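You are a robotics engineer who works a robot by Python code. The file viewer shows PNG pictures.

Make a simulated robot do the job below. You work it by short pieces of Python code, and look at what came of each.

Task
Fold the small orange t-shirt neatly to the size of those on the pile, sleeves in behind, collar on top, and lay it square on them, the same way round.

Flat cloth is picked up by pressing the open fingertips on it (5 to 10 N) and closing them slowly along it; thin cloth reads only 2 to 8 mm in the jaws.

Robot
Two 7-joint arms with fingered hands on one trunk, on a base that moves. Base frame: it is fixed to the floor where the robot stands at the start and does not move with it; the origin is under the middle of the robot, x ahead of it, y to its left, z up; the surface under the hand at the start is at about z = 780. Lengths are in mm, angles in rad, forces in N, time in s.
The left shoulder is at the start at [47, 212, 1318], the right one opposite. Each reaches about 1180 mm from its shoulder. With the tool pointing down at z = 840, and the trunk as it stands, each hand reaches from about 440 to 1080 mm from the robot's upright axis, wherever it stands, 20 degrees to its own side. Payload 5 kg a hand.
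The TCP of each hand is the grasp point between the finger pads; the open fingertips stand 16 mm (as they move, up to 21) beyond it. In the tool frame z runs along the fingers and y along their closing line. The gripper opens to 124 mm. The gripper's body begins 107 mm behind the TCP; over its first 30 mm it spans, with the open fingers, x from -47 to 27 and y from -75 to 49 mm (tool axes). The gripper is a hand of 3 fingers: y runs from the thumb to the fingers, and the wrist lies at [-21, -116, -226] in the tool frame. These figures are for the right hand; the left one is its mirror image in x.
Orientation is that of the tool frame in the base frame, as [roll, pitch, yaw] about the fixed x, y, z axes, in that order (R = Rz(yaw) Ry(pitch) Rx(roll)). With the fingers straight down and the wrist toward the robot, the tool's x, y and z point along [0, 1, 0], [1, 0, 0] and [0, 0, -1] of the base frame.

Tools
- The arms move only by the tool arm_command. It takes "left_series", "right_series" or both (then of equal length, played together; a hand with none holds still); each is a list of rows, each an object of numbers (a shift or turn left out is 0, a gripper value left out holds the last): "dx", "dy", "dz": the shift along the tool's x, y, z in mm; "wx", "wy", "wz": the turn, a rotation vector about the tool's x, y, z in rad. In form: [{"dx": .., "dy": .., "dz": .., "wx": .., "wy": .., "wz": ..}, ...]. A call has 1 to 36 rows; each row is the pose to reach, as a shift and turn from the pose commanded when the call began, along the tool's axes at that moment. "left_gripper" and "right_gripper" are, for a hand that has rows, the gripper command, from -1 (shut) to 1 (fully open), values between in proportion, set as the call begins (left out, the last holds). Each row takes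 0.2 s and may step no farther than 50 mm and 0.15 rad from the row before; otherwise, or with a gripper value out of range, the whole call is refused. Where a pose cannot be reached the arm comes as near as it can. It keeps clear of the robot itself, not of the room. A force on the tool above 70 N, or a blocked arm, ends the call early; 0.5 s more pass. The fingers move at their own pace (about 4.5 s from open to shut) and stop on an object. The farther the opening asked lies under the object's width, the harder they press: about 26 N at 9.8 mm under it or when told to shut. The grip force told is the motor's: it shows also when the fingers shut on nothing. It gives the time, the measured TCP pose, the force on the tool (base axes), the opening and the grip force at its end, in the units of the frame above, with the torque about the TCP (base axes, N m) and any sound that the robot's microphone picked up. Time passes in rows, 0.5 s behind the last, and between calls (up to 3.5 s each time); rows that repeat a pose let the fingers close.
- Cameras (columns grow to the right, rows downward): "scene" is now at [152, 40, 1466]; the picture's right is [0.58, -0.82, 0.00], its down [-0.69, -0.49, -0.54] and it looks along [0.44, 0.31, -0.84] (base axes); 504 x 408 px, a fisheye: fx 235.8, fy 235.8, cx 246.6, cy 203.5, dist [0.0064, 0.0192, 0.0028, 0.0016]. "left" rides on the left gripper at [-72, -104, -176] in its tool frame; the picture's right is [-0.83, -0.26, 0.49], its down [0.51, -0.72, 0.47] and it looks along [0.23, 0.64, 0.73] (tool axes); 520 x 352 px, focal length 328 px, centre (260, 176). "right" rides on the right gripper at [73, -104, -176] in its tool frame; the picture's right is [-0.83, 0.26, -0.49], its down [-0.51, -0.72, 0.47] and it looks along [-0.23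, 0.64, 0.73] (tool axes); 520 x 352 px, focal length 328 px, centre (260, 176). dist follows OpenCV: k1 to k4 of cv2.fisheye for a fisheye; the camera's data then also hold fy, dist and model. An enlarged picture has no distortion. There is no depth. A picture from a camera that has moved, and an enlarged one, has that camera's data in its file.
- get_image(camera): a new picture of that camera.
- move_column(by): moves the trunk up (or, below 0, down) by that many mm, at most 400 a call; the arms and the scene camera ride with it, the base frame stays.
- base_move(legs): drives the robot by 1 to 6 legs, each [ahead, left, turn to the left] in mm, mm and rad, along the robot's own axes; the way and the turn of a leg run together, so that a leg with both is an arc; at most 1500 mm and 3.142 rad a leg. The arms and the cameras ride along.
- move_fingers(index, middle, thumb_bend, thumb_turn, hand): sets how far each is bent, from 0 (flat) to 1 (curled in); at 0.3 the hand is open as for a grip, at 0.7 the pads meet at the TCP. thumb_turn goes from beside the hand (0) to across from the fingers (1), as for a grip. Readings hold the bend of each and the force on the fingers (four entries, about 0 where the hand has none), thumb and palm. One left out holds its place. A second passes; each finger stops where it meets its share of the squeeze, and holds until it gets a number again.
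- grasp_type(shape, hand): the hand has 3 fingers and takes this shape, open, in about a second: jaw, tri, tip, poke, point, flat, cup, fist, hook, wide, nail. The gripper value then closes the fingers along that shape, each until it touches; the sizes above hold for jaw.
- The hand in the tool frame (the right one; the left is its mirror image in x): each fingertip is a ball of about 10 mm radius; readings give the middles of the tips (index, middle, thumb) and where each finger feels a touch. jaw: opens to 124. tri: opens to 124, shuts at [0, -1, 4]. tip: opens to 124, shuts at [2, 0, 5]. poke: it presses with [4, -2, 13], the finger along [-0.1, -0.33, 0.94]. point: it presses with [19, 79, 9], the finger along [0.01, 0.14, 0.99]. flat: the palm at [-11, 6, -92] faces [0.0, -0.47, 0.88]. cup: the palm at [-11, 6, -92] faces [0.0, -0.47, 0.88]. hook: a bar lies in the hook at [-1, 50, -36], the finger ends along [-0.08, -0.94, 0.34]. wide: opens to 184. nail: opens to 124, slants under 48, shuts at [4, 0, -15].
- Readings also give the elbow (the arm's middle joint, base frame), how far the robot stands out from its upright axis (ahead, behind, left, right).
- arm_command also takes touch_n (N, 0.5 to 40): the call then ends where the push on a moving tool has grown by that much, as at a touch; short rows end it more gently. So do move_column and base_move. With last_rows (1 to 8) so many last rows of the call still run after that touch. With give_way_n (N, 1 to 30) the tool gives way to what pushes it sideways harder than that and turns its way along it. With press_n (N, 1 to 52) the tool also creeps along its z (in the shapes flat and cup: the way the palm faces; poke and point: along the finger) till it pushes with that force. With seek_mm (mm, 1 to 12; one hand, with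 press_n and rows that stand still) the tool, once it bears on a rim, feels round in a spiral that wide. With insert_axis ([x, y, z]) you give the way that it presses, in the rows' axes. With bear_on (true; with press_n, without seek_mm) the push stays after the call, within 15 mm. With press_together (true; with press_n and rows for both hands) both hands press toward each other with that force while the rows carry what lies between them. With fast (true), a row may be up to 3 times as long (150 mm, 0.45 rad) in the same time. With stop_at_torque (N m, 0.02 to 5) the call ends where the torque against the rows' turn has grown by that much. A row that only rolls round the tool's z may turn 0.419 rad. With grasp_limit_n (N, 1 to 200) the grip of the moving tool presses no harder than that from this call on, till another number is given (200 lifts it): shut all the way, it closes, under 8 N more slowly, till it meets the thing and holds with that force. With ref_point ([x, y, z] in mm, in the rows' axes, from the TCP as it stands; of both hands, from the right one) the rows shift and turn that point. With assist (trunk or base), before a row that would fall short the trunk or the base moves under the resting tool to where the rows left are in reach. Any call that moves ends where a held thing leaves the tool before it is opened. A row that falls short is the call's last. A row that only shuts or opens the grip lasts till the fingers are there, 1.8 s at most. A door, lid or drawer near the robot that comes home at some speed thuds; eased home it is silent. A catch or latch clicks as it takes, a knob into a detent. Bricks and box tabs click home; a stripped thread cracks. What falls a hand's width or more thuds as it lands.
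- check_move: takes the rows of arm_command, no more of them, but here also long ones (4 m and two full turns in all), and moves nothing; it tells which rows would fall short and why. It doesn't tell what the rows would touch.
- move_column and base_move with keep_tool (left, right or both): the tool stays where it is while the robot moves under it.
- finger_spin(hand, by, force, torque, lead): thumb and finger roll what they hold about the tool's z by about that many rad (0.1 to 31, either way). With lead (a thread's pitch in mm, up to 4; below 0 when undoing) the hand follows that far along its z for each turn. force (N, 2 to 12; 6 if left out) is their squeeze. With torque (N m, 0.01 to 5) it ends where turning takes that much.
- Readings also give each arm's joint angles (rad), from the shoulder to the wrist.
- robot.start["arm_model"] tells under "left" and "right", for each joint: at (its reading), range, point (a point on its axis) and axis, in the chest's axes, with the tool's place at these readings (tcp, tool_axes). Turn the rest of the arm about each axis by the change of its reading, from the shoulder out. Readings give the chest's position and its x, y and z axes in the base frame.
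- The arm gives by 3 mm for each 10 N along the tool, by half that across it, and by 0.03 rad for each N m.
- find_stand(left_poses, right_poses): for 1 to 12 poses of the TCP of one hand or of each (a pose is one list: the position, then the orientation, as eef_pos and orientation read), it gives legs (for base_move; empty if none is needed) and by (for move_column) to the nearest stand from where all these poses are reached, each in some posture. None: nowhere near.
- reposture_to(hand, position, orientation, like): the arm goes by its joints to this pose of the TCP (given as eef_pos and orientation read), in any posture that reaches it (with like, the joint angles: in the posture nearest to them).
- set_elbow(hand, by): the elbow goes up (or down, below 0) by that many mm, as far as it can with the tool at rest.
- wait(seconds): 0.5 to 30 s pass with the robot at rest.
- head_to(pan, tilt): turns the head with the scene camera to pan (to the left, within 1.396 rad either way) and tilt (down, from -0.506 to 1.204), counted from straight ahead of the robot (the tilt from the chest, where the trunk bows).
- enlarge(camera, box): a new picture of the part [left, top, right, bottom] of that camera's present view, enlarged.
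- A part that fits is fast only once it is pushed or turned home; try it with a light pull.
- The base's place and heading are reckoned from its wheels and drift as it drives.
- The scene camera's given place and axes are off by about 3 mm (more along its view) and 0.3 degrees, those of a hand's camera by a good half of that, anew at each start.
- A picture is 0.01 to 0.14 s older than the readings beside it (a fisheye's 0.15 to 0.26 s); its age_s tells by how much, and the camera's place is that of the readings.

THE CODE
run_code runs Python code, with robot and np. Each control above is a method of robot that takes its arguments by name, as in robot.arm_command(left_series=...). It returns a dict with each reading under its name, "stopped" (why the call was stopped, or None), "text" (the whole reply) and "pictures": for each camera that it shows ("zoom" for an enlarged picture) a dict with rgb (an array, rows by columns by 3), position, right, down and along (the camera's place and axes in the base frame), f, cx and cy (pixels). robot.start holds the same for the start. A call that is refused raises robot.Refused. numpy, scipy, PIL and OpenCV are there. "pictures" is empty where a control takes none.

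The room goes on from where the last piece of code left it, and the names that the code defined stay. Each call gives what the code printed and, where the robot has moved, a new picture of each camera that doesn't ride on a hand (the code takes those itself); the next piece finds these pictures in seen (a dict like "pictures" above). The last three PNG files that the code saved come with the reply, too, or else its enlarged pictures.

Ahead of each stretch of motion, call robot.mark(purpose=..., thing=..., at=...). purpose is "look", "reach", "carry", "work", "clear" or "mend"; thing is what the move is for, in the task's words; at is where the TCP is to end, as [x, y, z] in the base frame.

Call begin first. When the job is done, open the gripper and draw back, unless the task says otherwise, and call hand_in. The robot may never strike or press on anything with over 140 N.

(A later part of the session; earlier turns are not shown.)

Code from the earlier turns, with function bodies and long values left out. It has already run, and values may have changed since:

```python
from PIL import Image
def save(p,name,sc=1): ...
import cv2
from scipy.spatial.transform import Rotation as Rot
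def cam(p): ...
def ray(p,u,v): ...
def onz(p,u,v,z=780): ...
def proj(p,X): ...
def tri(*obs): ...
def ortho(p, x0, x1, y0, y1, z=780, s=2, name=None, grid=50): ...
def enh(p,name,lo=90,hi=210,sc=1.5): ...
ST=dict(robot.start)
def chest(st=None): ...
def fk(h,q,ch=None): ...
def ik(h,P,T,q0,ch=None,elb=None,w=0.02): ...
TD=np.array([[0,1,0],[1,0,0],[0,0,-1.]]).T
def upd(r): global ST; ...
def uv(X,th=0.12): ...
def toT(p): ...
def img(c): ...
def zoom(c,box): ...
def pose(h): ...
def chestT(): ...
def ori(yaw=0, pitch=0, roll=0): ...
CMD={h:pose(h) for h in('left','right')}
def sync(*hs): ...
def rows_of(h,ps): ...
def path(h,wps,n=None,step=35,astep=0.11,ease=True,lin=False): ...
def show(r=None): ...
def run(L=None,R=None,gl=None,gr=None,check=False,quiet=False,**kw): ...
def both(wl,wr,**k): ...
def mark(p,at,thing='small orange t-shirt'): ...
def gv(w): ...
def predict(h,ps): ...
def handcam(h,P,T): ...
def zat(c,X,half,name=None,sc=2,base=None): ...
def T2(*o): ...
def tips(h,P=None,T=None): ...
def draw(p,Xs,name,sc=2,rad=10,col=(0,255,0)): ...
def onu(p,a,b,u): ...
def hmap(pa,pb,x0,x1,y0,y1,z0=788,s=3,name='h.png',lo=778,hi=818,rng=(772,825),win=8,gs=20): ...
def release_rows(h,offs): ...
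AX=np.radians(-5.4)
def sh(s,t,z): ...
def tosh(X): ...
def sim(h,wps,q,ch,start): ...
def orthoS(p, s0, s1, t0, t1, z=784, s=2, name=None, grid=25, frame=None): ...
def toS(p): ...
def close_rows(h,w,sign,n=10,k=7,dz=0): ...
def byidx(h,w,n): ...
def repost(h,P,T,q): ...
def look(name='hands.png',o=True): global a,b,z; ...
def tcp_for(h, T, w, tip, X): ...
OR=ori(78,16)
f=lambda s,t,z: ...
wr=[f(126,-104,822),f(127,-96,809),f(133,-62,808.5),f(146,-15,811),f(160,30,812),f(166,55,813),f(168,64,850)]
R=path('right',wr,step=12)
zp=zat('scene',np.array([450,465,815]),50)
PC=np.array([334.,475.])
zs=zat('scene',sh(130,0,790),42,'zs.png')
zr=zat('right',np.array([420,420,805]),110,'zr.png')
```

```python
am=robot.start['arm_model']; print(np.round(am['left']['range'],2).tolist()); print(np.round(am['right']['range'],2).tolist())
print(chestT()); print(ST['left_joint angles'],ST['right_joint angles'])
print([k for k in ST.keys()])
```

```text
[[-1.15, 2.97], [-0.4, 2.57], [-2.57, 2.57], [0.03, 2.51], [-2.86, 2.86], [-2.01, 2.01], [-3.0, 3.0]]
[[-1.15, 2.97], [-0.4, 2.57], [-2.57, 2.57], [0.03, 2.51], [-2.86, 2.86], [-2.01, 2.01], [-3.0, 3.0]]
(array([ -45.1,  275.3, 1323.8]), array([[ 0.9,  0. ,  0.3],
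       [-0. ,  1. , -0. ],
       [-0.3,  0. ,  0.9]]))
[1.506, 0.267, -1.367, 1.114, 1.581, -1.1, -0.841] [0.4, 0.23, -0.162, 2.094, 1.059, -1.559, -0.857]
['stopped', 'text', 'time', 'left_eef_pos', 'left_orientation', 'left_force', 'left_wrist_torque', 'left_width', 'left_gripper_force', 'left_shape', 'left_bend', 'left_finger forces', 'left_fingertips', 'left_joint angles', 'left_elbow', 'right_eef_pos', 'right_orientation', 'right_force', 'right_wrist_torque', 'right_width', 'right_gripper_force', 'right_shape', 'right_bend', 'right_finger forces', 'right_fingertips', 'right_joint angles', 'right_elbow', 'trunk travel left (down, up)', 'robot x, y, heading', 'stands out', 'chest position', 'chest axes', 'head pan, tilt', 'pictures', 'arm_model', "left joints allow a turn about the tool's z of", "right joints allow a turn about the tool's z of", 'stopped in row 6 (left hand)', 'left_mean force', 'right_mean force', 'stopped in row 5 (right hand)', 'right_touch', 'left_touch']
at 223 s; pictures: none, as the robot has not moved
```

```python
AXD=-5.4
def ori2(h,pitch,inw=20,yaw=AXD):
    s=1 if h=='right' else -1
    return Rot.from_euler('z',yaw,degrees=True).as_matrix()@Rot.from_euler('y',-pitch,degrees=True).as_matrix()@Rot.from_euler('x',s*inw,degrees=True).as_matrix()@TD
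PA=np.radians(-5.5)
def pl(a,b,z): return np.array([PC[0]+a*np.cos(PA)-b*np.sin(PA),PC[1]+a*np.sin(PA)+b*np.cos(PA),z])
def topl(X):
    d=np.array(X[:2])-PC; return np.array([d[0]*np.cos(PA)+d[1]*np.sin(PA),-d[0]*np.sin(PA)+d[1]*np.cos(PA),X[2]])
print(ori2('right',0)[:,2],ori2('right',70)[:,2],ori2('left',70)[:,2])
def seq(h):
    s=1 if h=='left' else -1
    t=2+s*76; b=-2+s*76
    o=lambda p,i=20:ori2(h,p,i)
    return [(sh(120,t+s*30,930),o(35)),(sh(40,t,800),o(65)),(sh(2,t,790),o(70)),(sh(100,t,1000),o(50)),(sh(290,t,1300),o(50)),(pl(235,b,1300),o(50)),(pl(0,b,1040),o(25)),(pl(100,b,950),o(5)),(pl(204,b,850),o(-20))]
c0,Rc=chestT()
for db in [(-150,0),(-230,0)]:
    print('base shift',db)
    ch=(c0+np.r_[db,0],Rc)
    for h in('left','right'):
        P,T=pose(h)
        sim(h,seq(h),np.array(ST[h+'_joint angles']),ch,(P+np.r_[db,0],T))
print(ST['stands out'],ST['trunk travel left (down, up)'])
```

```text
[ 0.   0.3 -0.9] [ 0.9  0.3 -0.3] [ 0.8 -0.4 -0.3]
base shift (-150, 0)
left [383. 242. 930.] [0.44, 0.44, -0.65, 2.22, -0.21, -0.85, 0.92] 0.0 0.0 elb [-96. 670. 881.] wr [ 181.  359. 1031.]
left [301. 220. 800.] [-0.12, -0.15, -0.19, 1.86, -0.76, 0.43, 0.71] 0.0 0.0 elb [-349.  412.  877.] wr [ 77. 339. 781.]
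left [263. 223. 790.] [-0.19, -0.2, -0.14, 1.82, -0.72, 0.63, 0.61] 0.0 0.0 elb [-375.  392.  893.] wr [ 41. 342. 751.]
left [ 361.  214. 1000.] [0.29, 0.27, -0.58, 2.3, -0.4, -0.65, 0.76] 0.0 0.0 elb [-161.  594.  850.] wr [ 140.  333. 1043.]
left [ 550.  196. 1300.] [1.08, 0.14, -0.5, 2.07, 0.07, -1.14, 0.62] 0.0 0.0 elb [174. 534. 990.] wr [ 329.  315. 1343.]
left [ 575.  526. 1300.] [0.93, 0.68, -0.1, 2.02, 0.78, -0.87, 0.38] 0.0 0.0 elb [  73.  780. 1029.] wr [ 354.  645. 1343.]
left [ 341.  549. 1040.] [0.13, 0.76, 0.23, 2.4, 0.84, -0.96, 0.45] 0.0 0.0 elb [-202.  824.  977.] wr [ 160.  663. 1176.]
left [441. 539. 950.] [0.54, 0.74, -0.13, 2.04, 0.88, -1.21, 0.47] 0.0 0.0 elb [-62. 806. 977.] wr [ 317.  648. 1144.]
left [544. 529. 850.] [0.93, 0.56, -0.39, 1.43, 0.91, -1.46, 0.37] 0.0 0.0 elb [ 91. 725. 995.] wr [ 515.  630. 1082.]
right [363.  31. 930.] [0.19, -0.19, 0.39, 2.3, 0.66, -1.03, -0.41] 0.0 0.0 elb [-213.  141.  845.] wr [ 143.  -46. 1031.]
right [287.  69. 800.] [-0.07, -0.36, 0.46, 1.93, 1.92, -0.84, -1.87] 0.0 0.0 elb [-323.  218.  887.] wr [ 44.  -6. 781.]
right [249.  72. 790.] [-0.1, -0.4, 0.51, 1.88, 2.05, -0.98, -2.01] 0.0 0.0 elb [-334.  236.  897.] wr [  9.  -3. 751.]
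right [ 346.   63. 1000.] [0.16, -0.38, 0.42, 2.4, 0.85, -0.95, -0.72] 0.0 0.0 elb [-223.  226.  868.] wr [ 107.  -12. 1043.]
right [ 536.   45. 1300.] [1.01, -0.24, 0.37, 2.19, 0.32, -1.4, -0.27] 0.0 0.0 elb [141. 159. 973.] wr [ 296.  -30. 1343.]
right [ 560.  375. 1300.] [0.9, -0.4, -0.29, 2.01, -0.3, -1.1, 0.2] 0.0 0.0 elb [ 88. 256. 969.] wr [ 321.  300. 1343.]
right [ 327.  397. 1040.] [0.24, -0.34, -0.58, 2.35, -0.48, -1.27, 0.33] 0.0 0.0 elb [-186.  242.  872.] wr [ 127.  319. 1176.]
right [426. 388. 950.] [0.48, -0.4, -0.3, 2.02, -0.28, -1.46, 0.33] 0.0 0.0 elb [-77. 258. 891.] wr [ 284.  304. 1144.]
right [530. 378. 850.] [0.82, -0.39, -0.04, 1.45, -0.13, -1.6, 0.38] 0.0 0.0 elb [ 63. 242. 944.] wr [ 482.  285. 1082.]
base shift (-230, 0)
left [383. 242. 930.] [0.56, 0.4, -0.63, 2.06, -0.1, -0.8, 0.86] 0.0 0.0 elb [-119.  651.  887.] wr [ 181.  359. 1031.]
left [301. 220. 800.] [0.06, -0.09, -0.22, 1.75, -0.65, 0.35, 0.66] 0.0 0.0 elb [-350.  435.  850.] wr [ 77. 339. 781.]
left [263. 223. 790.] [-0.01, -0.14, -0.17, 1.72, -0.62, 0.53, 0.58] 0.0 0.0 elb [-381.  416.  860.] wr [ 41. 342. 751.]
left [ 361.  214. 1000.] [0.43, 0.24, -0.54, 2.15, -0.29, -0.62, 0.72] 0.0 0.0 elb [-173.  583.  854.] wr [ 140.  333. 1043.]
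left [ 550.  196. 1300.] [1.17, 0.15, -0.5, 1.86, 0.12, -1.0, 0.62] 0.0 0.0 elb [ 121.  537. 1021.] wr [ 329.  315. 1343.]
left [ 575.  526. 1300.] [1.09, 0.68, -0.26, 1.8, 0.81, -0.75, 0.34] 0.0 0.0 elb [  34.  777. 1066.] wr [ 354.  645. 1343.]
left [ 341.  549. 1040.] [0.36, 0.89, -0.01, 2.23, 0.82, -0.86, 0.55] 0.0 0.0 elb [-205.  859. 1018.] wr [ 160.  663. 1176.]
left [441. 539. 950.] [0.75, 0.77, -0.32, 1.83, 0.92, -1.13, 0.46] 0.0 0.0 elb [ -74.  808. 1009.] wr [ 317.  648. 1144.]
left [544. 529. 850.] [1.14, 0.51, -0.53, 1.13, 0.97, -1.37, 0.28] 0.0 0.0 elb [  79.  699. 1043.] wr [ 515.  630. 1082.]
right [363.  31. 930.] [0.34, -0.16, 0.36, 2.14, 0.59, -1.01, -0.38] 0.0 0.0 elb [-219.  128.  844.] wr [ 143.  -46. 1031.]
right [287.  69. 800.] [0.07, -0.3, 0.42, 1.83, 1.88, -0.75, -1.84] 0.0 0.0 elb [-344.  190.  863.] wr [ 44.  -6. 781.]
right [249.  72. 790.] [0.04, -0.35, 0.48, 1.8, 2.01, -0.89, -2.0] 0.0 0.0 elb [-359.  212.  872.] wr [  9.  -3. 751.]
right [ 346.   63. 1000.] [0.32, -0.35, 0.4, 2.25, 0.76, -0.93, -0.69] 0.0 0.0 elb [-229.  212.  862.] wr [ 107.  -12. 1043.]
right [ 536.   45. 1300.] [1.09, -0.24, 0.38, 1.99, 0.3, -1.27, -0.32] 0.0 0.0 elb [  88.  157. 1000.] wr [ 296.  -30. 1343.]
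right [ 560.  375. 1300.] [1.01, -0.4, -0.19, 1.8, -0.26, -0.99, 0.19] 0.0 0.0 elb [ 46. 252. 999.] wr [ 321.  300. 1343.]
right [ 327.  397. 1040.] [0.39, -0.38, -0.45, 2.2, -0.39, -1.24, 0.3] 0.0 0.0 elb [-198.  256.  882.] wr [ 127.  319. 1176.]
right [426. 388. 950.] [0.64, -0.4, -0.21, 1.83, -0.23, -1.41, 0.33] 0.0 0.0 elb [-90. 255. 911.] wr [ 284.  304. 1144.]
right [530. 378. 850.] [1.01, -0.36, 0.03, 1.16, -0.1, -1.48, 0.39] 0.0 0.0 elb [ 52. 227. 991.] wr [ 482.  285. 1082.]
[880.0, 260.0, 390.0, 390.0] [-504.0, 60.0]
at 223 s; pictures: none, as the robot has not moved
```

```python
print([x.round() for x in tips('left')],[x.round() for x in tips('right')])
mark('reach',sh(40,-74,800))
r=upd(robot.base_move(legs=[[-230,-40,0]])); sync(); show(r)
print(ST['robot x, y, heading'],chestT()[0])
p=img('scene'); save(p,'scene.png',2)
zs=zat('scene',sh(30,0,770),45,'zs.png')
```

```text
[array([704., 135., 844.]), array([729., 134., 843.]), array([712., 225., 855.])] [array([436., 280., 873.]), array([461., 273., 872.]), array([426., 192., 849.])]
t 224.9 stopped None | []
left P [482.8 137.9 854.5] cmd [482.8 137.9 854.5] aerr 0.0 w 67.3 gf 0.0 F [0.4 0.2 0.1] elb [ 188.2  534.5 1142. ] q [1.506, 0.267, -1.367, 1.114, 1.581, -1.1, -0.841]
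right P [206.4 195.5 865.6] cmd [206.4 195.5 865.6] aerr 0.0 w 67.6 gf 0.2 F [0.1 0.2 0.1] elb [-193.7  -77.7  853.9] q [0.401, 0.23, -0.162, 2.094, 1.059, -1.559, -0.857]
[-326.9, 197.4, 0.098] [-273.7  239.3 1323.9]
at 225 s; pictures: scene, scene.png, zs.png
```

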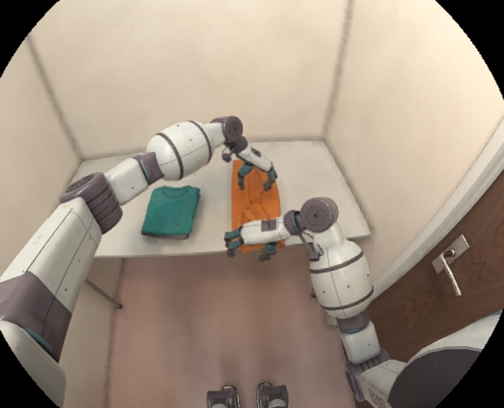

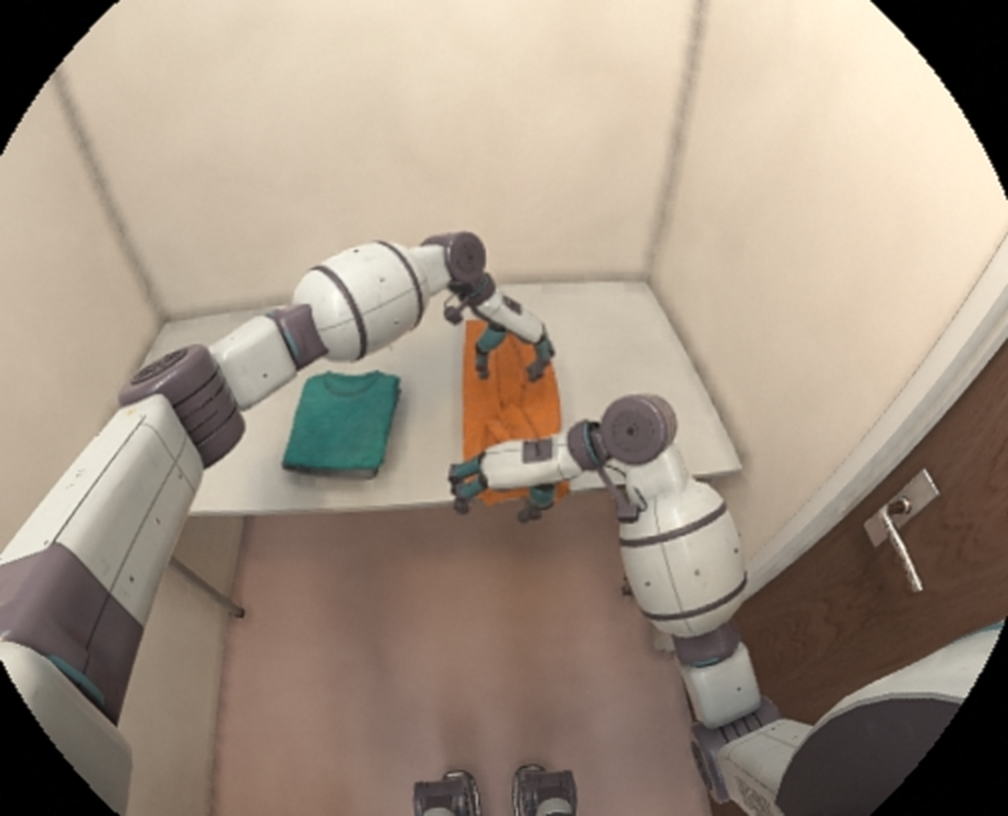

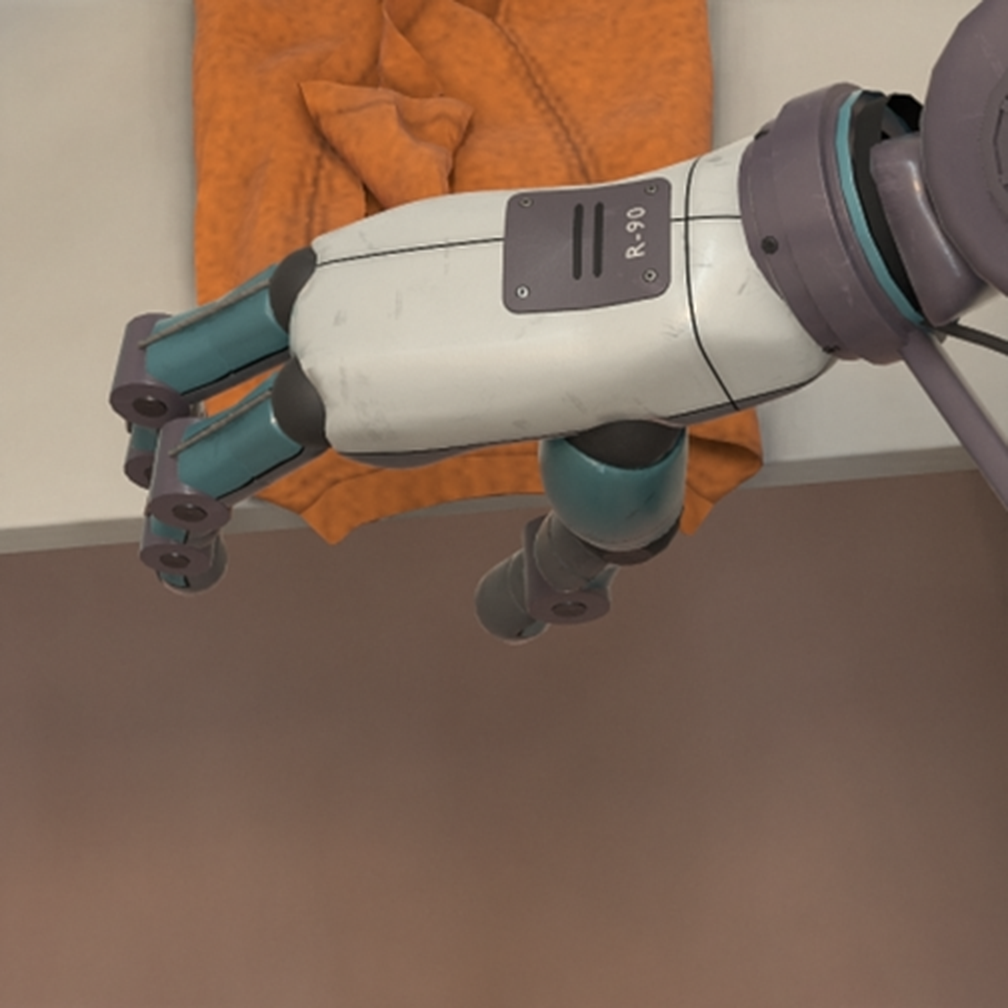

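```python
print(zs['rgb'].shape)
for top,bot in [((20,527),(20,551)),((880,452),(880,473))]:
    A=onz(zs,top[0]/2,top[1]/2,780); print('edge',A,tosh(A), 'bottom',onu(zs,bot[0]/2,bot[1]/2,A[0]))
zp=zat('scene',np.array([450,465,815]),45)
orthoS(zp,-40,290,-150,150,z=815,s=3,name='pile.png',grid=25,frame=(PC,PA))
TL=ori2('left',62); TR=ori2('right',62)
wl=[(sh(130,60,885),ori(-55,20)),(sh(10,95,860),ori2('left',50)),(sh(-25,92,815),TL)]
wr=[(sh(-55,-30,865),ori(50,28)),(sh(-40,-75,845),ori2('right',50)),(sh(-20,-88,815),TR)]
d=both(wl,wr,step=35,astep=0.12); print(len(d['L']))
predict('left',d['L']); predict('right',d['R'])
run(**d,check=True)
```

```text
(504, 504, 3)
edge [276.3 295.2 780. ] [  8.4 150.7 780. ] bottom [276.3 284.4 915.9]
edge [276.   16.7 780. ] [  34.2 -126.6  780. ] bottom [276.  164.6 918.2]
17
left 0 [473.  144.6 860.2] [1.49, 0.33, -1.35, 1.22, 1.55, -1.04, -0.75] 0.0 elb [ 178.7  564.9 1136.4]
left 4 [422.3 176.  880.8] [1.34, 0.59, -1.28, 1.64, 1.26, -0.73, -0.25] 0.0 elb [ 111.3  681.2 1103.2]
left 8 [360.4 208.6 883.5] [0.85, 0.69, -0.92, 1.97, 0.53, -0.58, 0.34] 0.0 elb [-35.7 728.  990.3]
left 12 [297.8 236.4 869.2] [0.22, 0.39, -0.46, 2.1, -0.04, -0.37, 0.49] 0.0 elb [-267.2  619.2  868.5]
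left 16 [237.6 239.9 815. ] [-0.07, 0.12, -0.28, 1.94, -0.22, 0.23, 0.38] 0.0 elb [-403.3  500.   865.2]
right 0 [204.3 183.2 865.6] [0.36, 0.23, -0.12, 2.12, 1.05, -1.52, -0.85] 0.0 elb [-214.2  -77.3  851.3]
right 4 [196.7 130.4 865.2] [0.15, 0.16, 0.08, 2.23, 1.02, -1.31, -0.84] 0.0 elb [-311.4  -48.6  846.6]
right 8 [197.7 101.1 861.9] [-0.03, -0.04, 0.2, 2.27, 1.04, -1.0, -0.92] 0.0 elb [-396.8   40.5  858. ]
right 12 [204.   82.1 850.3] [-0.15, -0.24, 0.24, 2.22, 1.2, -0.67, -1.1] 0.0 elb [-440.6  137.4  887.2]
right 16 [225.6  60.3 815. ] [-0.07, -0.37, 0.38, 1.98, 1.8, -0.74, -1.77] 0.0 elb [-402.9  188.8  889.2]
every row is in reach
left fingertips at the last pose, as now bent (base frame): [[230.0, 258.0, 853.0], [237.0, 280.0, 850.0], [189.0, 265.0, 773.0]]
right fingertips at the last pose, as now bent (base frame): [[239.0, 97.0, 854.0], [247.0, 74.0, 849.0], [199.0, 87.0, 773.0]]
at 225 s; pictures: scene, pile.png
```

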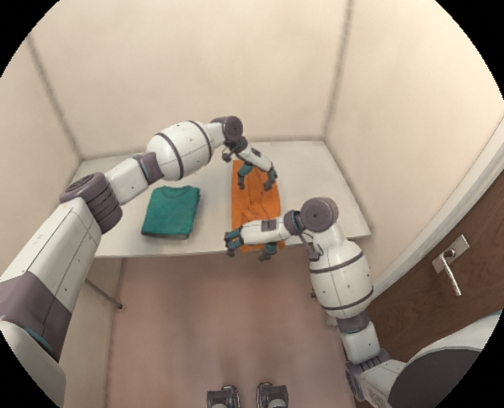

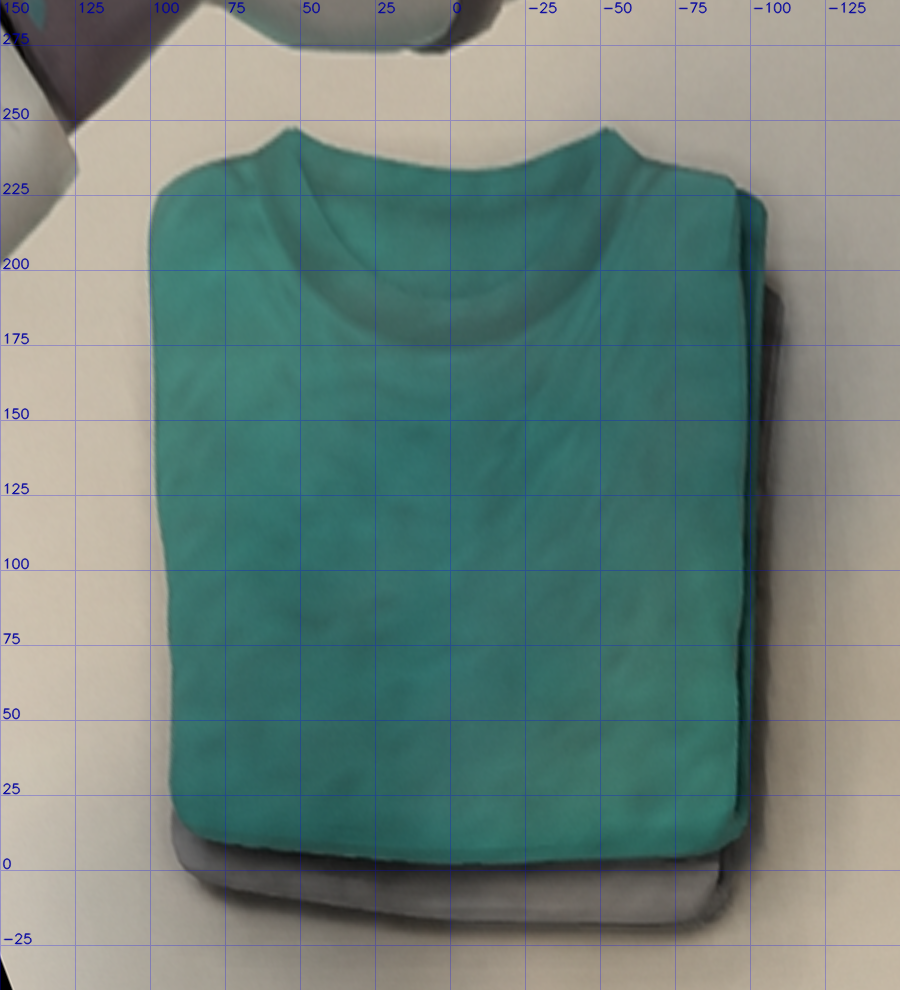

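```python
for bot in [(20,551),(880,473)]:
    C,dd=ray(zs,bot[0]/2,bot[1]/2); print('bottom',C+dd*(276-C[0])/dd[0])
mark('reach',sh(-20,-88,815))
r=run(**d)
look(o=False)
zs=zat('scene',sh(200,0,785),90)
orthoS(zs,-100,540,-200,200,z=784,s=2,name='o.png',grid=50)
```

```text
bottom [276.  296.7 765.5]
bottom [276.   14.5 766.5]
t 229.0 stopped None | ["left joints allow a turn about the tool's z of: [1.571, 0.0]", "right joints allow a turn about the tool's z of: [0.524, -5.236]"]
left P [237.4 240.  814.6] cmd [237.6 239.9 815. ] aerr 0.002 w 67.5 gf 0.0 F [0.1 0.2 0.3] elb [-411.3  471.8  866. ] q [-0.084, 0.054, -0.232, 1.937, -0.517, 0.26, 0.646]
right P [225.   60.8 814.9] cmd [225.6  60.3 815. ] aerr 0.005 w 67.7 gf 0.1 F [-0.  -0.1 -0.6] elb [-415.1 -180.5  914.1] q [-0.108, 0.478, -0.295, 1.979, 0.883, 0.419, -0.438]
at 229 s; pictures: scene, hands.png, o.png
```

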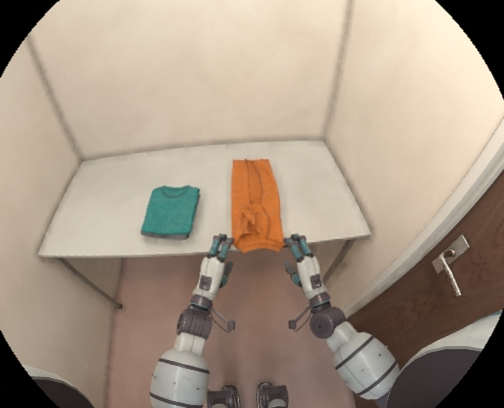

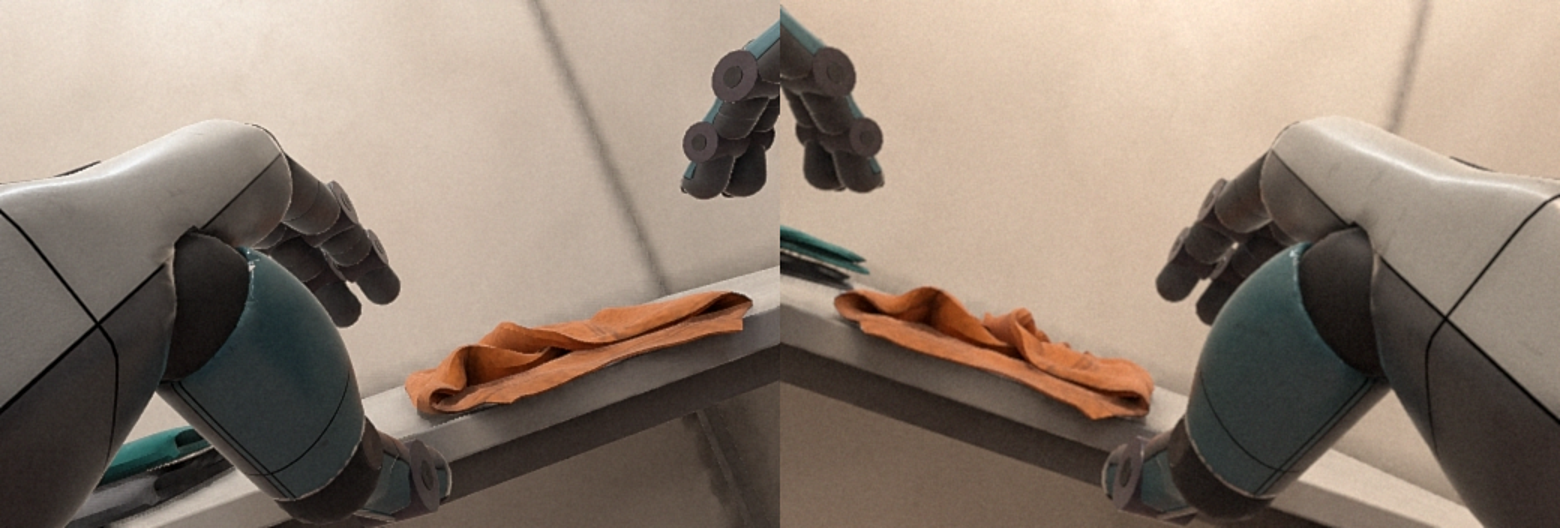

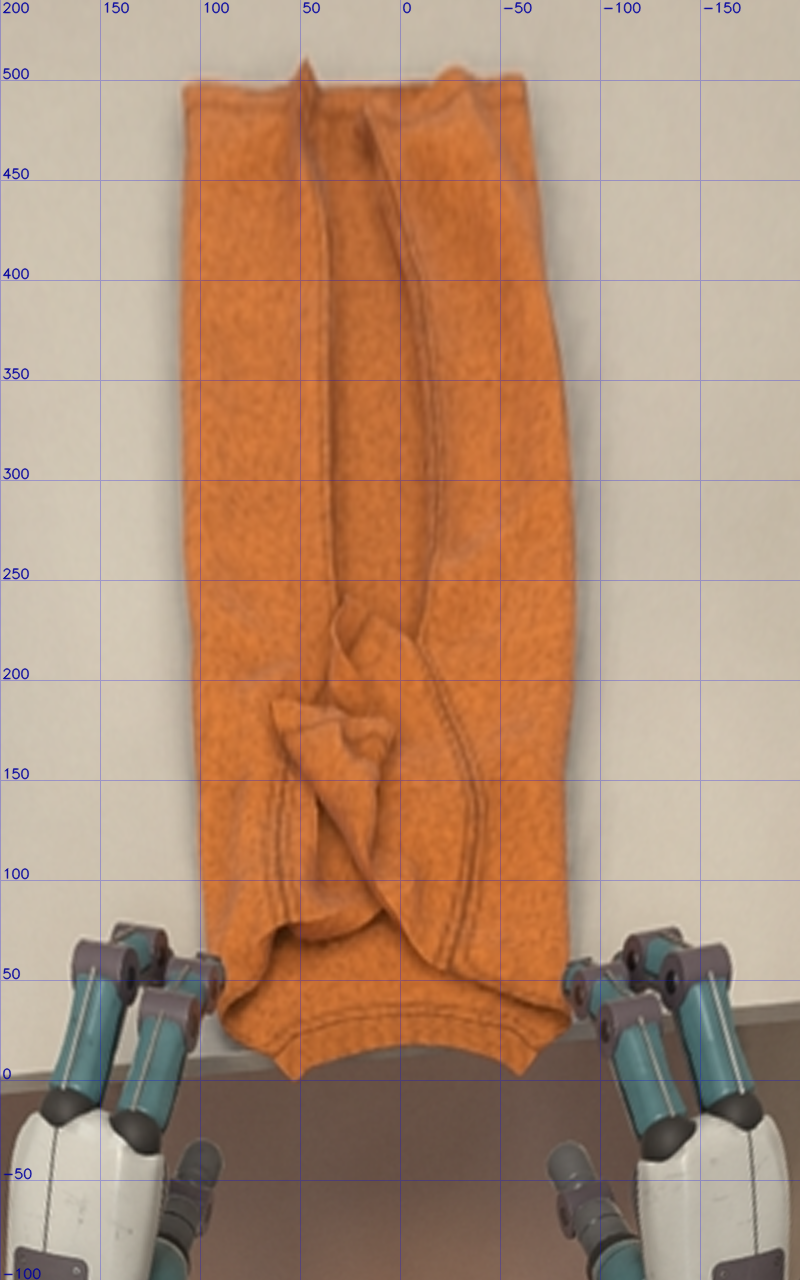

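```python
zs=zat('scene',sh(0,0,790),45)
draw(zs,list(tips('left'))+list(tips('right')),'zs.png')
print([tosh(x).round() for x in tips('left')],[tosh(x).round() for x in tips('right')])
def edges(p,name,sc=2):
    im=np.array(Image.fromarray(p['rgb'].astype(np.uint8)).resize((p['rgb'].shape[1]*sc,p['rgb'].shape[0]*sc),Image.LANCZOS))
    for zz in(780,766):
        for v in np.arange(-50,350,10):
            X=np.array([276,v,zz])
            if (X-p['position'])@p['along']>20:
                u_,v_=proj(p,X); cv2.circle(im,(int(u_*sc),int(v_*sc)),2,(0,255,0) if v%50 else (0,0,255),-1)
    Image.fromarray(im).save(name)
zl=zat('left',sh(30,30,790),140); zr=zat('right',sh(30,-20,790),140)
edges(zl,'zl.png'); edges(zr,'zr.png')
print(zl['position'],zr['position'])
```

```text
[array([ -3.,  82., 852.]), array([  6., 105., 849.]), array([-43.,  90., 771.])] [array([  2., -77., 854.]), array([   9., -102.,  848.]), array([-39., -86., 773.])]
[ 20.8 252.6 811.3] [  9.8  89.5 810.6]
at 229 s; pictures: zs.png, zl.png, zr.png
```

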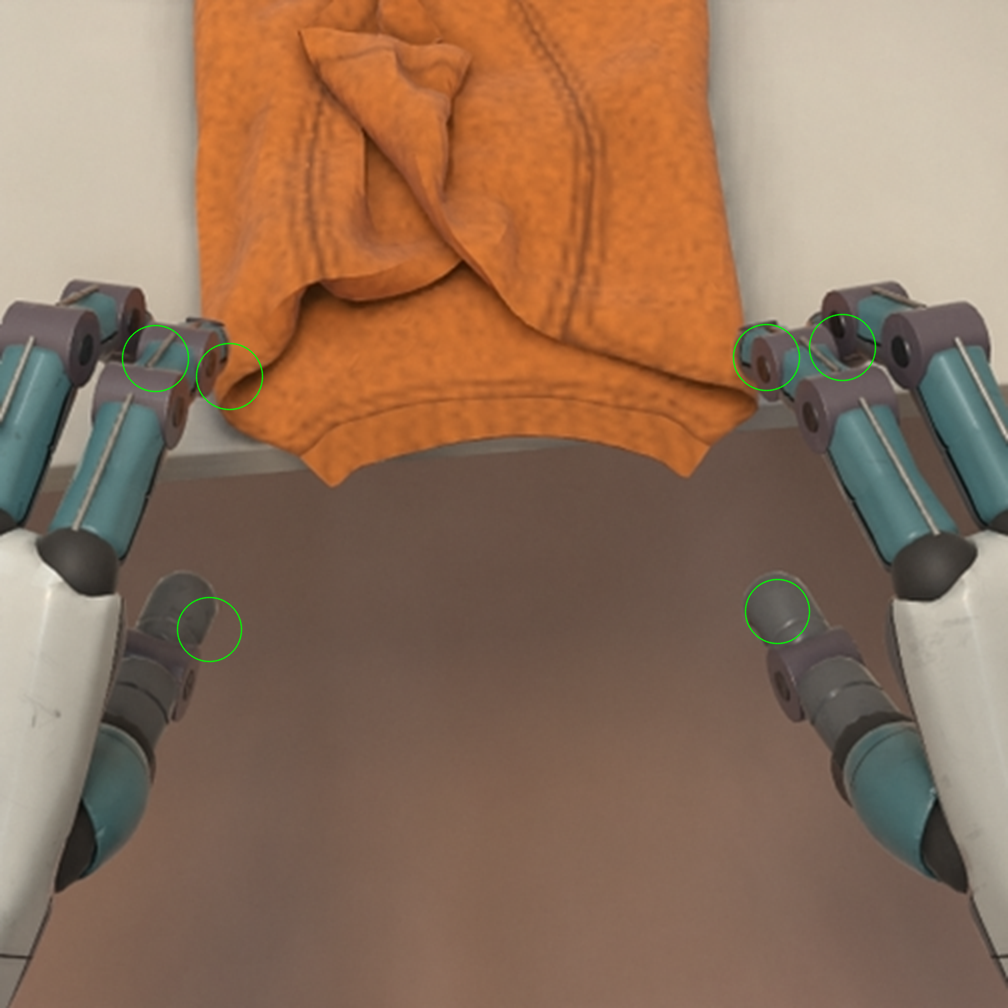

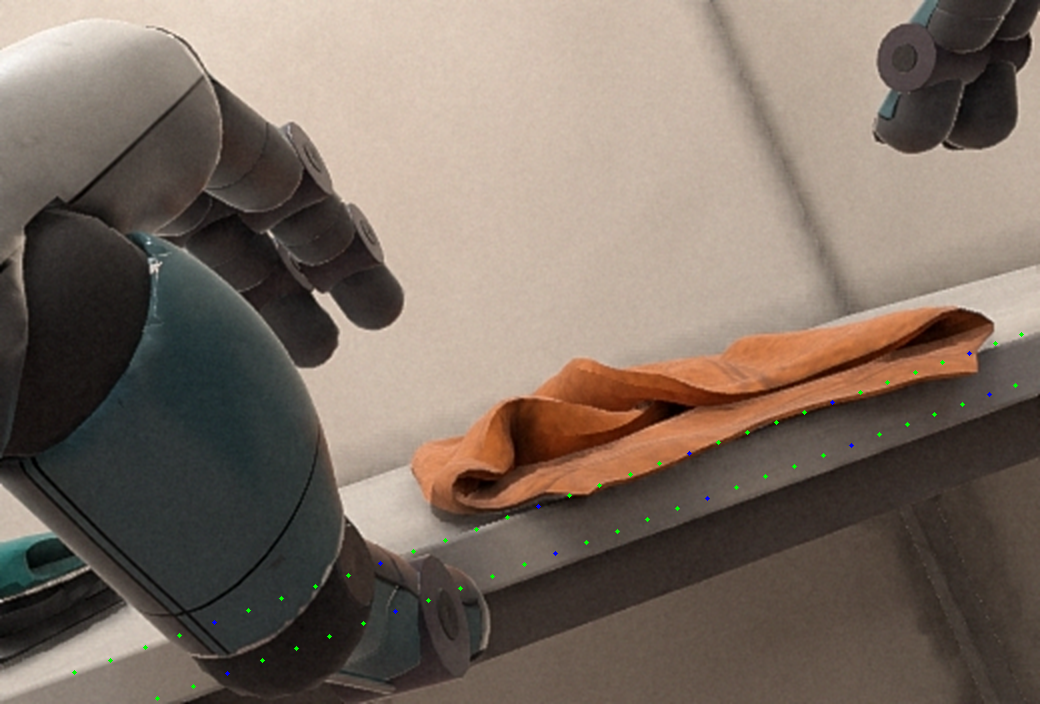

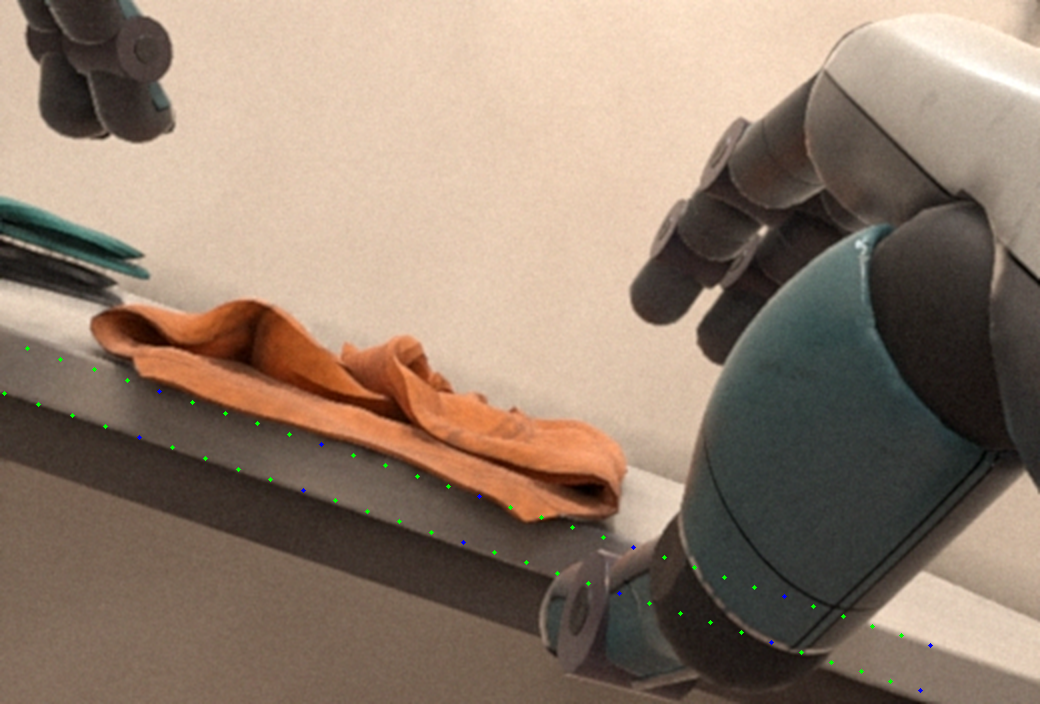

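```python
dL=np.array([7,9,0]); dR=np.array([4,-1,0])
GL=ori(AXD-18,52); GR=ori(AXD+18,52)
def fl(s,t,z,w=67,T=None):
    T=GL if T is None else T; return (tcp_for('left',T,w,0,sh(s-dL[0],t-dL[1],z)),T)
def fr(s,t,z,w=67,T=None):
    T=GR if T is None else T; return (tcp_for('right',T,w,0,sh(s-dR[0],t-dR[1],z)),T)
wl=[fl(48,80,838),fl(57,78,812)]; wr=[fr(48,-70,842),fr(57,-67,816)]
d=both(wl,wr,step=16,astep=0.08); print(len(d['L']))
for h,k in(('left','L'),('right','R')):
    for P,T in d[k][1::2]+d[k][-1:]: print(h,tips(h,P,T).round().tolist())
mark('reach',fr(57,-67,799)[0])
r=run(**d)
zs=zat('scene',sh(0,0,790),45)
draw(zs,list(tips('left'))+list(tips('right')),'zs.png')
look(o=False)
```

```text
6
left [[281.0, 213.0, 848.0], [291.0, 235.0, 846.0], [236.0, 234.0, 771.0]]
left [[298.0, 201.0, 837.0], [309.0, 223.0, 837.0], [250.0, 231.0, 766.0]]
left [[306.0, 199.0, 812.0], [317.0, 221.0, 812.0], [257.0, 229.0, 741.0]]
left [[306.0, 199.0, 812.0], [317.0, 221.0, 812.0], [257.0, 229.0, 741.0]]
right [[272.0, 78.0, 851.0], [276.0, 52.0, 846.0], [224.0, 65.0, 774.0]]
right [[291.0, 86.0, 843.0], [296.0, 60.0, 841.0], [237.0, 65.0, 772.0]]
right [[299.0, 88.0, 817.0], [303.0, 62.0, 816.0], [245.0, 67.0, 747.0]]
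right [[299.0, 88.0, 817.0], [303.0, 62.0, 816.0], [245.0, 67.0, 747.0]]
t 230.7 stopped None | ["left joints allow a turn about the tool's z of: [2.269, -0.175]", "right joints allow a turn about the tool's z of: [0.175, -5.236]"]
left P [280.3 219.6 781.4] cmd [280.5 219.  780.8] aerr 0.004 w 67.5 gf 0.1 F [0.2 0.2 0.5] elb [-341.8  522.9  851.9] q [0.066, 0.176, -0.386, 1.911, -0.565, -0.061, 0.623]
right P [270.   72.3 785.3] cmd [269.6  72.  784.8] aerr 0.004 w 67.7 gf 0.1 F [ 0.2 -0.  -0.2] elb [-400.8  -93.3  875. ] q [-0.049, 0.272, -0.152, 1.976, 0.857, 0.007, -0.663]
at 231 s; pictures: scene, zs.png, hands.png
```

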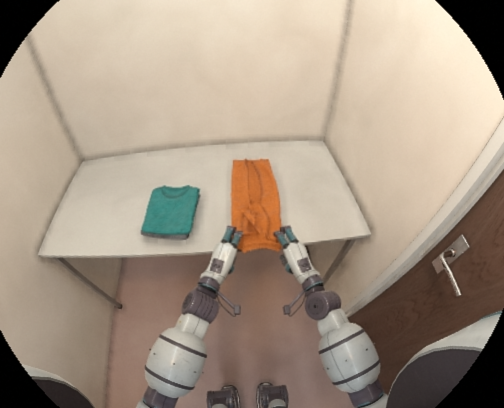

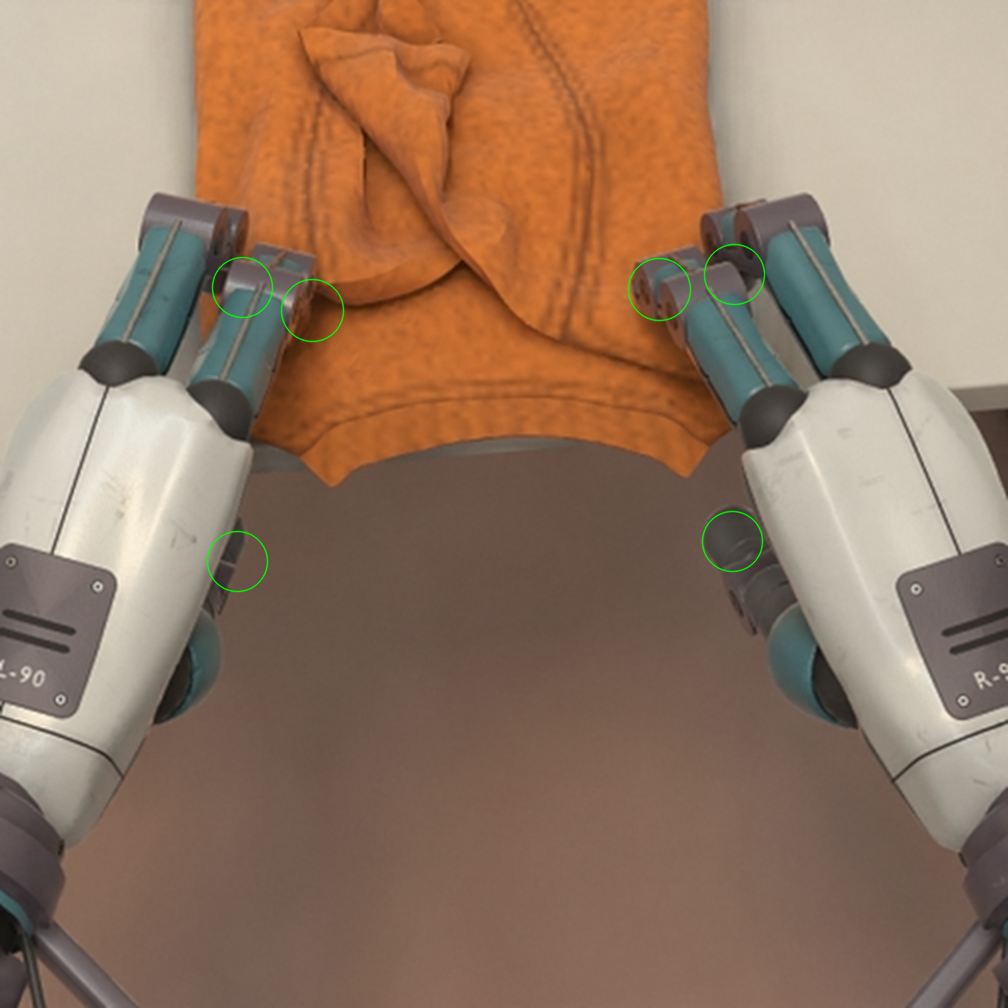

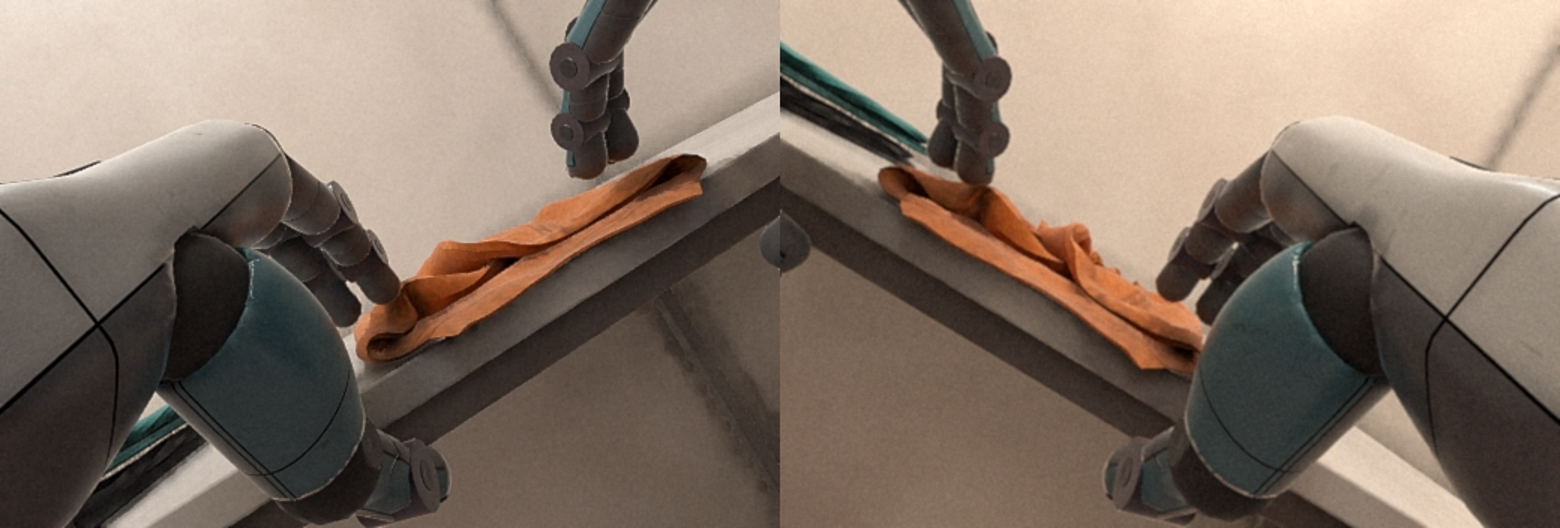

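```python
d=both([fl(57,75,793)],[fr(57,-67,798)],step=5)
r=run(**d,touch_n=4)
print(r['text'][:300])
print([tosh(x).round(1) for x in tips('left')],[tosh(x).round(1) for x in tips('right')])
print(ST['left_finger forces'],ST['right_finger forces'])
look(o=False)
```

```text
t 232.1 stopped None | ["left joints allow a turn about the tool's z of: [2.269, -0.175]", "right joints allow a turn about the tool's z of: [0.175, -5.236]"]
left P [279.6 215.9 762.5] cmd [279.6 215.9 762.5] aerr 0.0 w 67.9 gf 0.0 F [0.7 0.8 1.3] elb [-345.7  508.2  851. ] q [0.058, 0.145, -0.367, 1.866, -0.576, -0.01, 0.609]
right P [269.5  71.9 767.5] cmd [269.5  71.9 767.5] aerr 0.0 w 67.7 gf 0.0 F [-0.  -0.4  0.1] elb [-395.3 -107.3  877.3] q [-0.04, 0.304, -0.187, 1.934, 0.86, 0.063, -0.649]
time: 232.1
left_eef_pos: [252.2, 247.3, 762.5]
left_orientation: [2.236, 0.0, 1.285]
left_force: [0.6, 0.9, 1.3]
left_wrist_torque: [0.0, 0.09, -0.12]
left_width: 67.9
left_gripper_force: 0.0
left_shape: jaw
left_bend: [0.47, 0.47, 0.49, 1.0]
left_finger forces: [0.0, 0.0, 0.1, 0.0, 0.0, 0.0]
left_
[array([ 46.6,  54.9, 794.6]), array([ 55.2,  77.3, 794. ]), array([ -4.9,  79.7, 722.9])] [array([ 50. , -53.8, 800.3]), array([ 57.1, -79. , 798.5]), array([ -1.3, -79.9, 729.2])]
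[0.0, 0.0, 0.1, 0.0, 0.0, 0.0] [0.0, 0.1, 0.0, 0.1, 0.0, 0.0]
at 232 s; pictures: scene, hands.png
```

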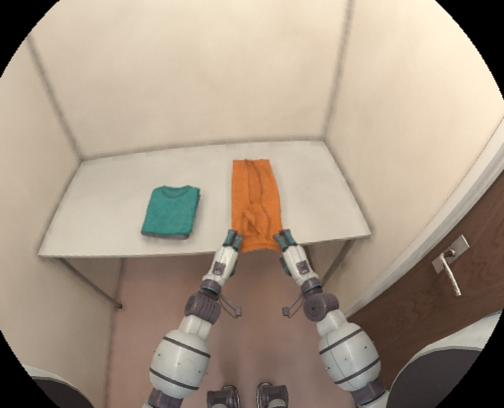

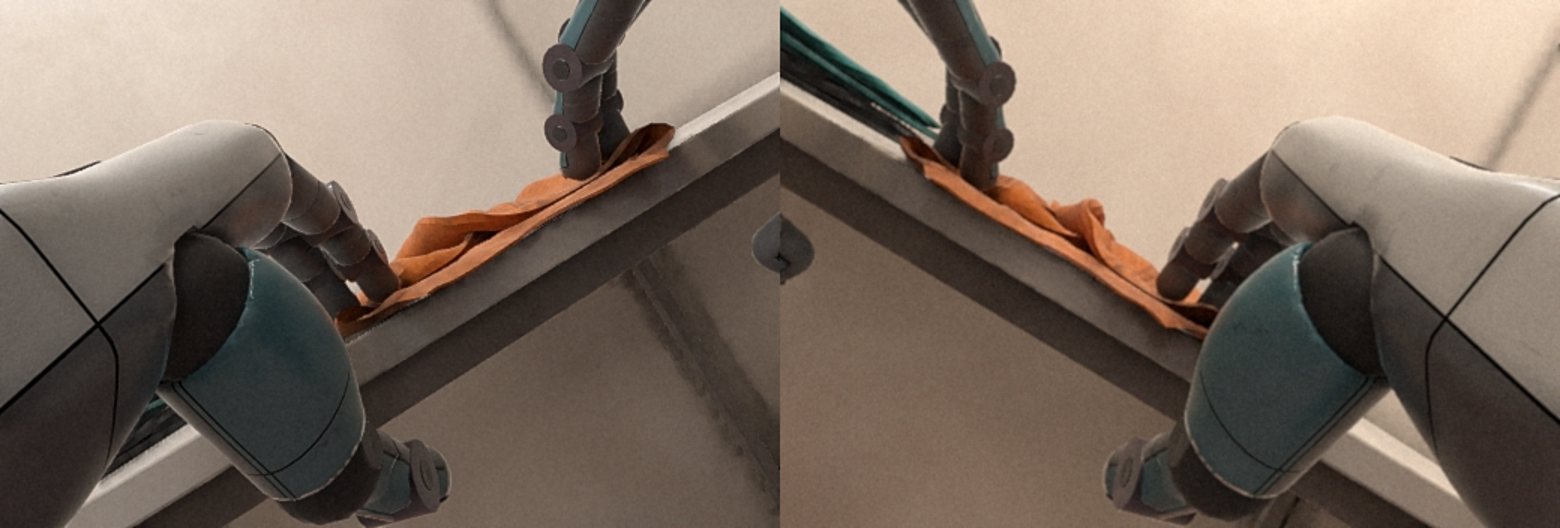

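```python
r=run(L=release_rows('left',[(0,0,-1.2),(0,0,-2.3)]),R=release_rows('right',[(0,0,-1.5),(0,0,-3)]))
print(ST['left_finger forces'],ST['right_finger forces'],ST.get('left_touch'),ST.get('right_touch'))
print([tosh(x).round(1) for x in tips('left')],[tosh(x).round(1) for x in tips('right')])
```

```text
t 233.0 stopped None | ["left joints allow a turn about the tool's z of: [2.269, -0.175]", "right joints allow a turn about the tool's z of: [0.349, -5.236]"]
left P [280.  216.2 760.7] cmd [279.6 215.9 760.2] aerr 0.003 w 70.3 gf 0.0 F [-0.2  0.6  3. ] elb [-345.6  507.1  851. ] q [0.058, 0.141, -0.363, 1.861, -0.578, -0.003, 0.607]
right P [269.   71.5 764.5] cmd [269.5  71.9 764.5] aerr 0.002 w 68.2 gf 0.1 F [ 0.1 -0.4  1.3] elb [-394.7 -110.2  878.1] q [-0.038, 0.311, -0.194, 1.927, 0.86, 0.077, -0.644]
[0.1, 0.0, 0.1, 0.0, 0.0, 0.1] [0.1, 0.0, 0.1, 0.1, 0.0, 0.1] [[-13.2, 36.3, 15.6], None, None] [[13.0, 31.7, 17.2], None, None]
[array([ 46.9,  55.3, 792.8]), array([ 55.6,  77.7, 792.2]), array([ -5.3,  80.1, 722.5])] [array([ 49.5, -54.2, 797.4]), array([ 57.4, -77.8, 797.3]), array([ -1.8, -80.3, 726.1])]
at 233 s; pictures: scene
```

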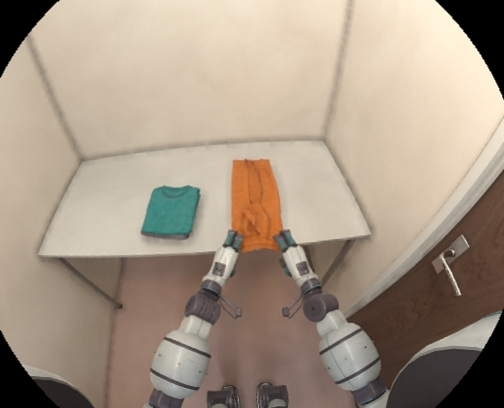

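```python
es=np.array([np.cos(AX),np.sin(AX),0]); et=np.array([-np.sin(AX),np.cos(AX),0]); ez=np.array([0,0,1.])
PL,PR=CMD['left'][0].copy(),CMD['right'][0].copy()
n=9; k=np.arange(1,n+1)/n; k=0.5*k+0.5*(3*k**2-2*k**3)
L=[(PL-46*x*es,GL) for x in k]; R=[(PR-32*x*es-1.7*ez,GR) for x in k]
mark('work',R[-1][0])
r=run(L=L,R=R)
print([tosh(x).round(1) for x in tips('left')],[tosh(x).round(1) for x in tips('right')])
zs=zat('scene',sh(0,0,790),45,'zs.png')
look(o=False)
```

```text
t 235.3 stopped None | ["left joints allow a turn about the tool's z of: [5.236, 0.0]", "right joints allow a turn about the tool's z of: [0.349, -5.236]"]
left P [234.  220.7 760.9] cmd [233.8 220.2 760.2] aerr 0.006 w 69.3 gf 0.0 F [ 0.9 -0.   3.8] elb [-390.9  508.5  862. ] q [-0.04, 0.141, -0.347, 1.923, -0.583, 0.035, 0.583]
right P [237.5  75.4 763.7] cmd [237.5  75.4 763.7] aerr 0.0 w 69.4 gf 0.0 F [ 0.1 -0.5  2. ] elb [-423.  -109.9  888.2] q [-0.105, 0.312, -0.192, 1.972, 0.843, 0.091, -0.649]
[array([ -1.2,  54.6, 791.7]), array([  9.3,  77.6, 792.6]), array([-51.3,  80.3, 722.6])] [array([ 17.5, -54.9, 794.3]), array([ 24.4, -77.5, 795.8]), array([-33.7, -79.8, 725.5])]
at 235 s; pictures: scene, zs.png, hands.png
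```

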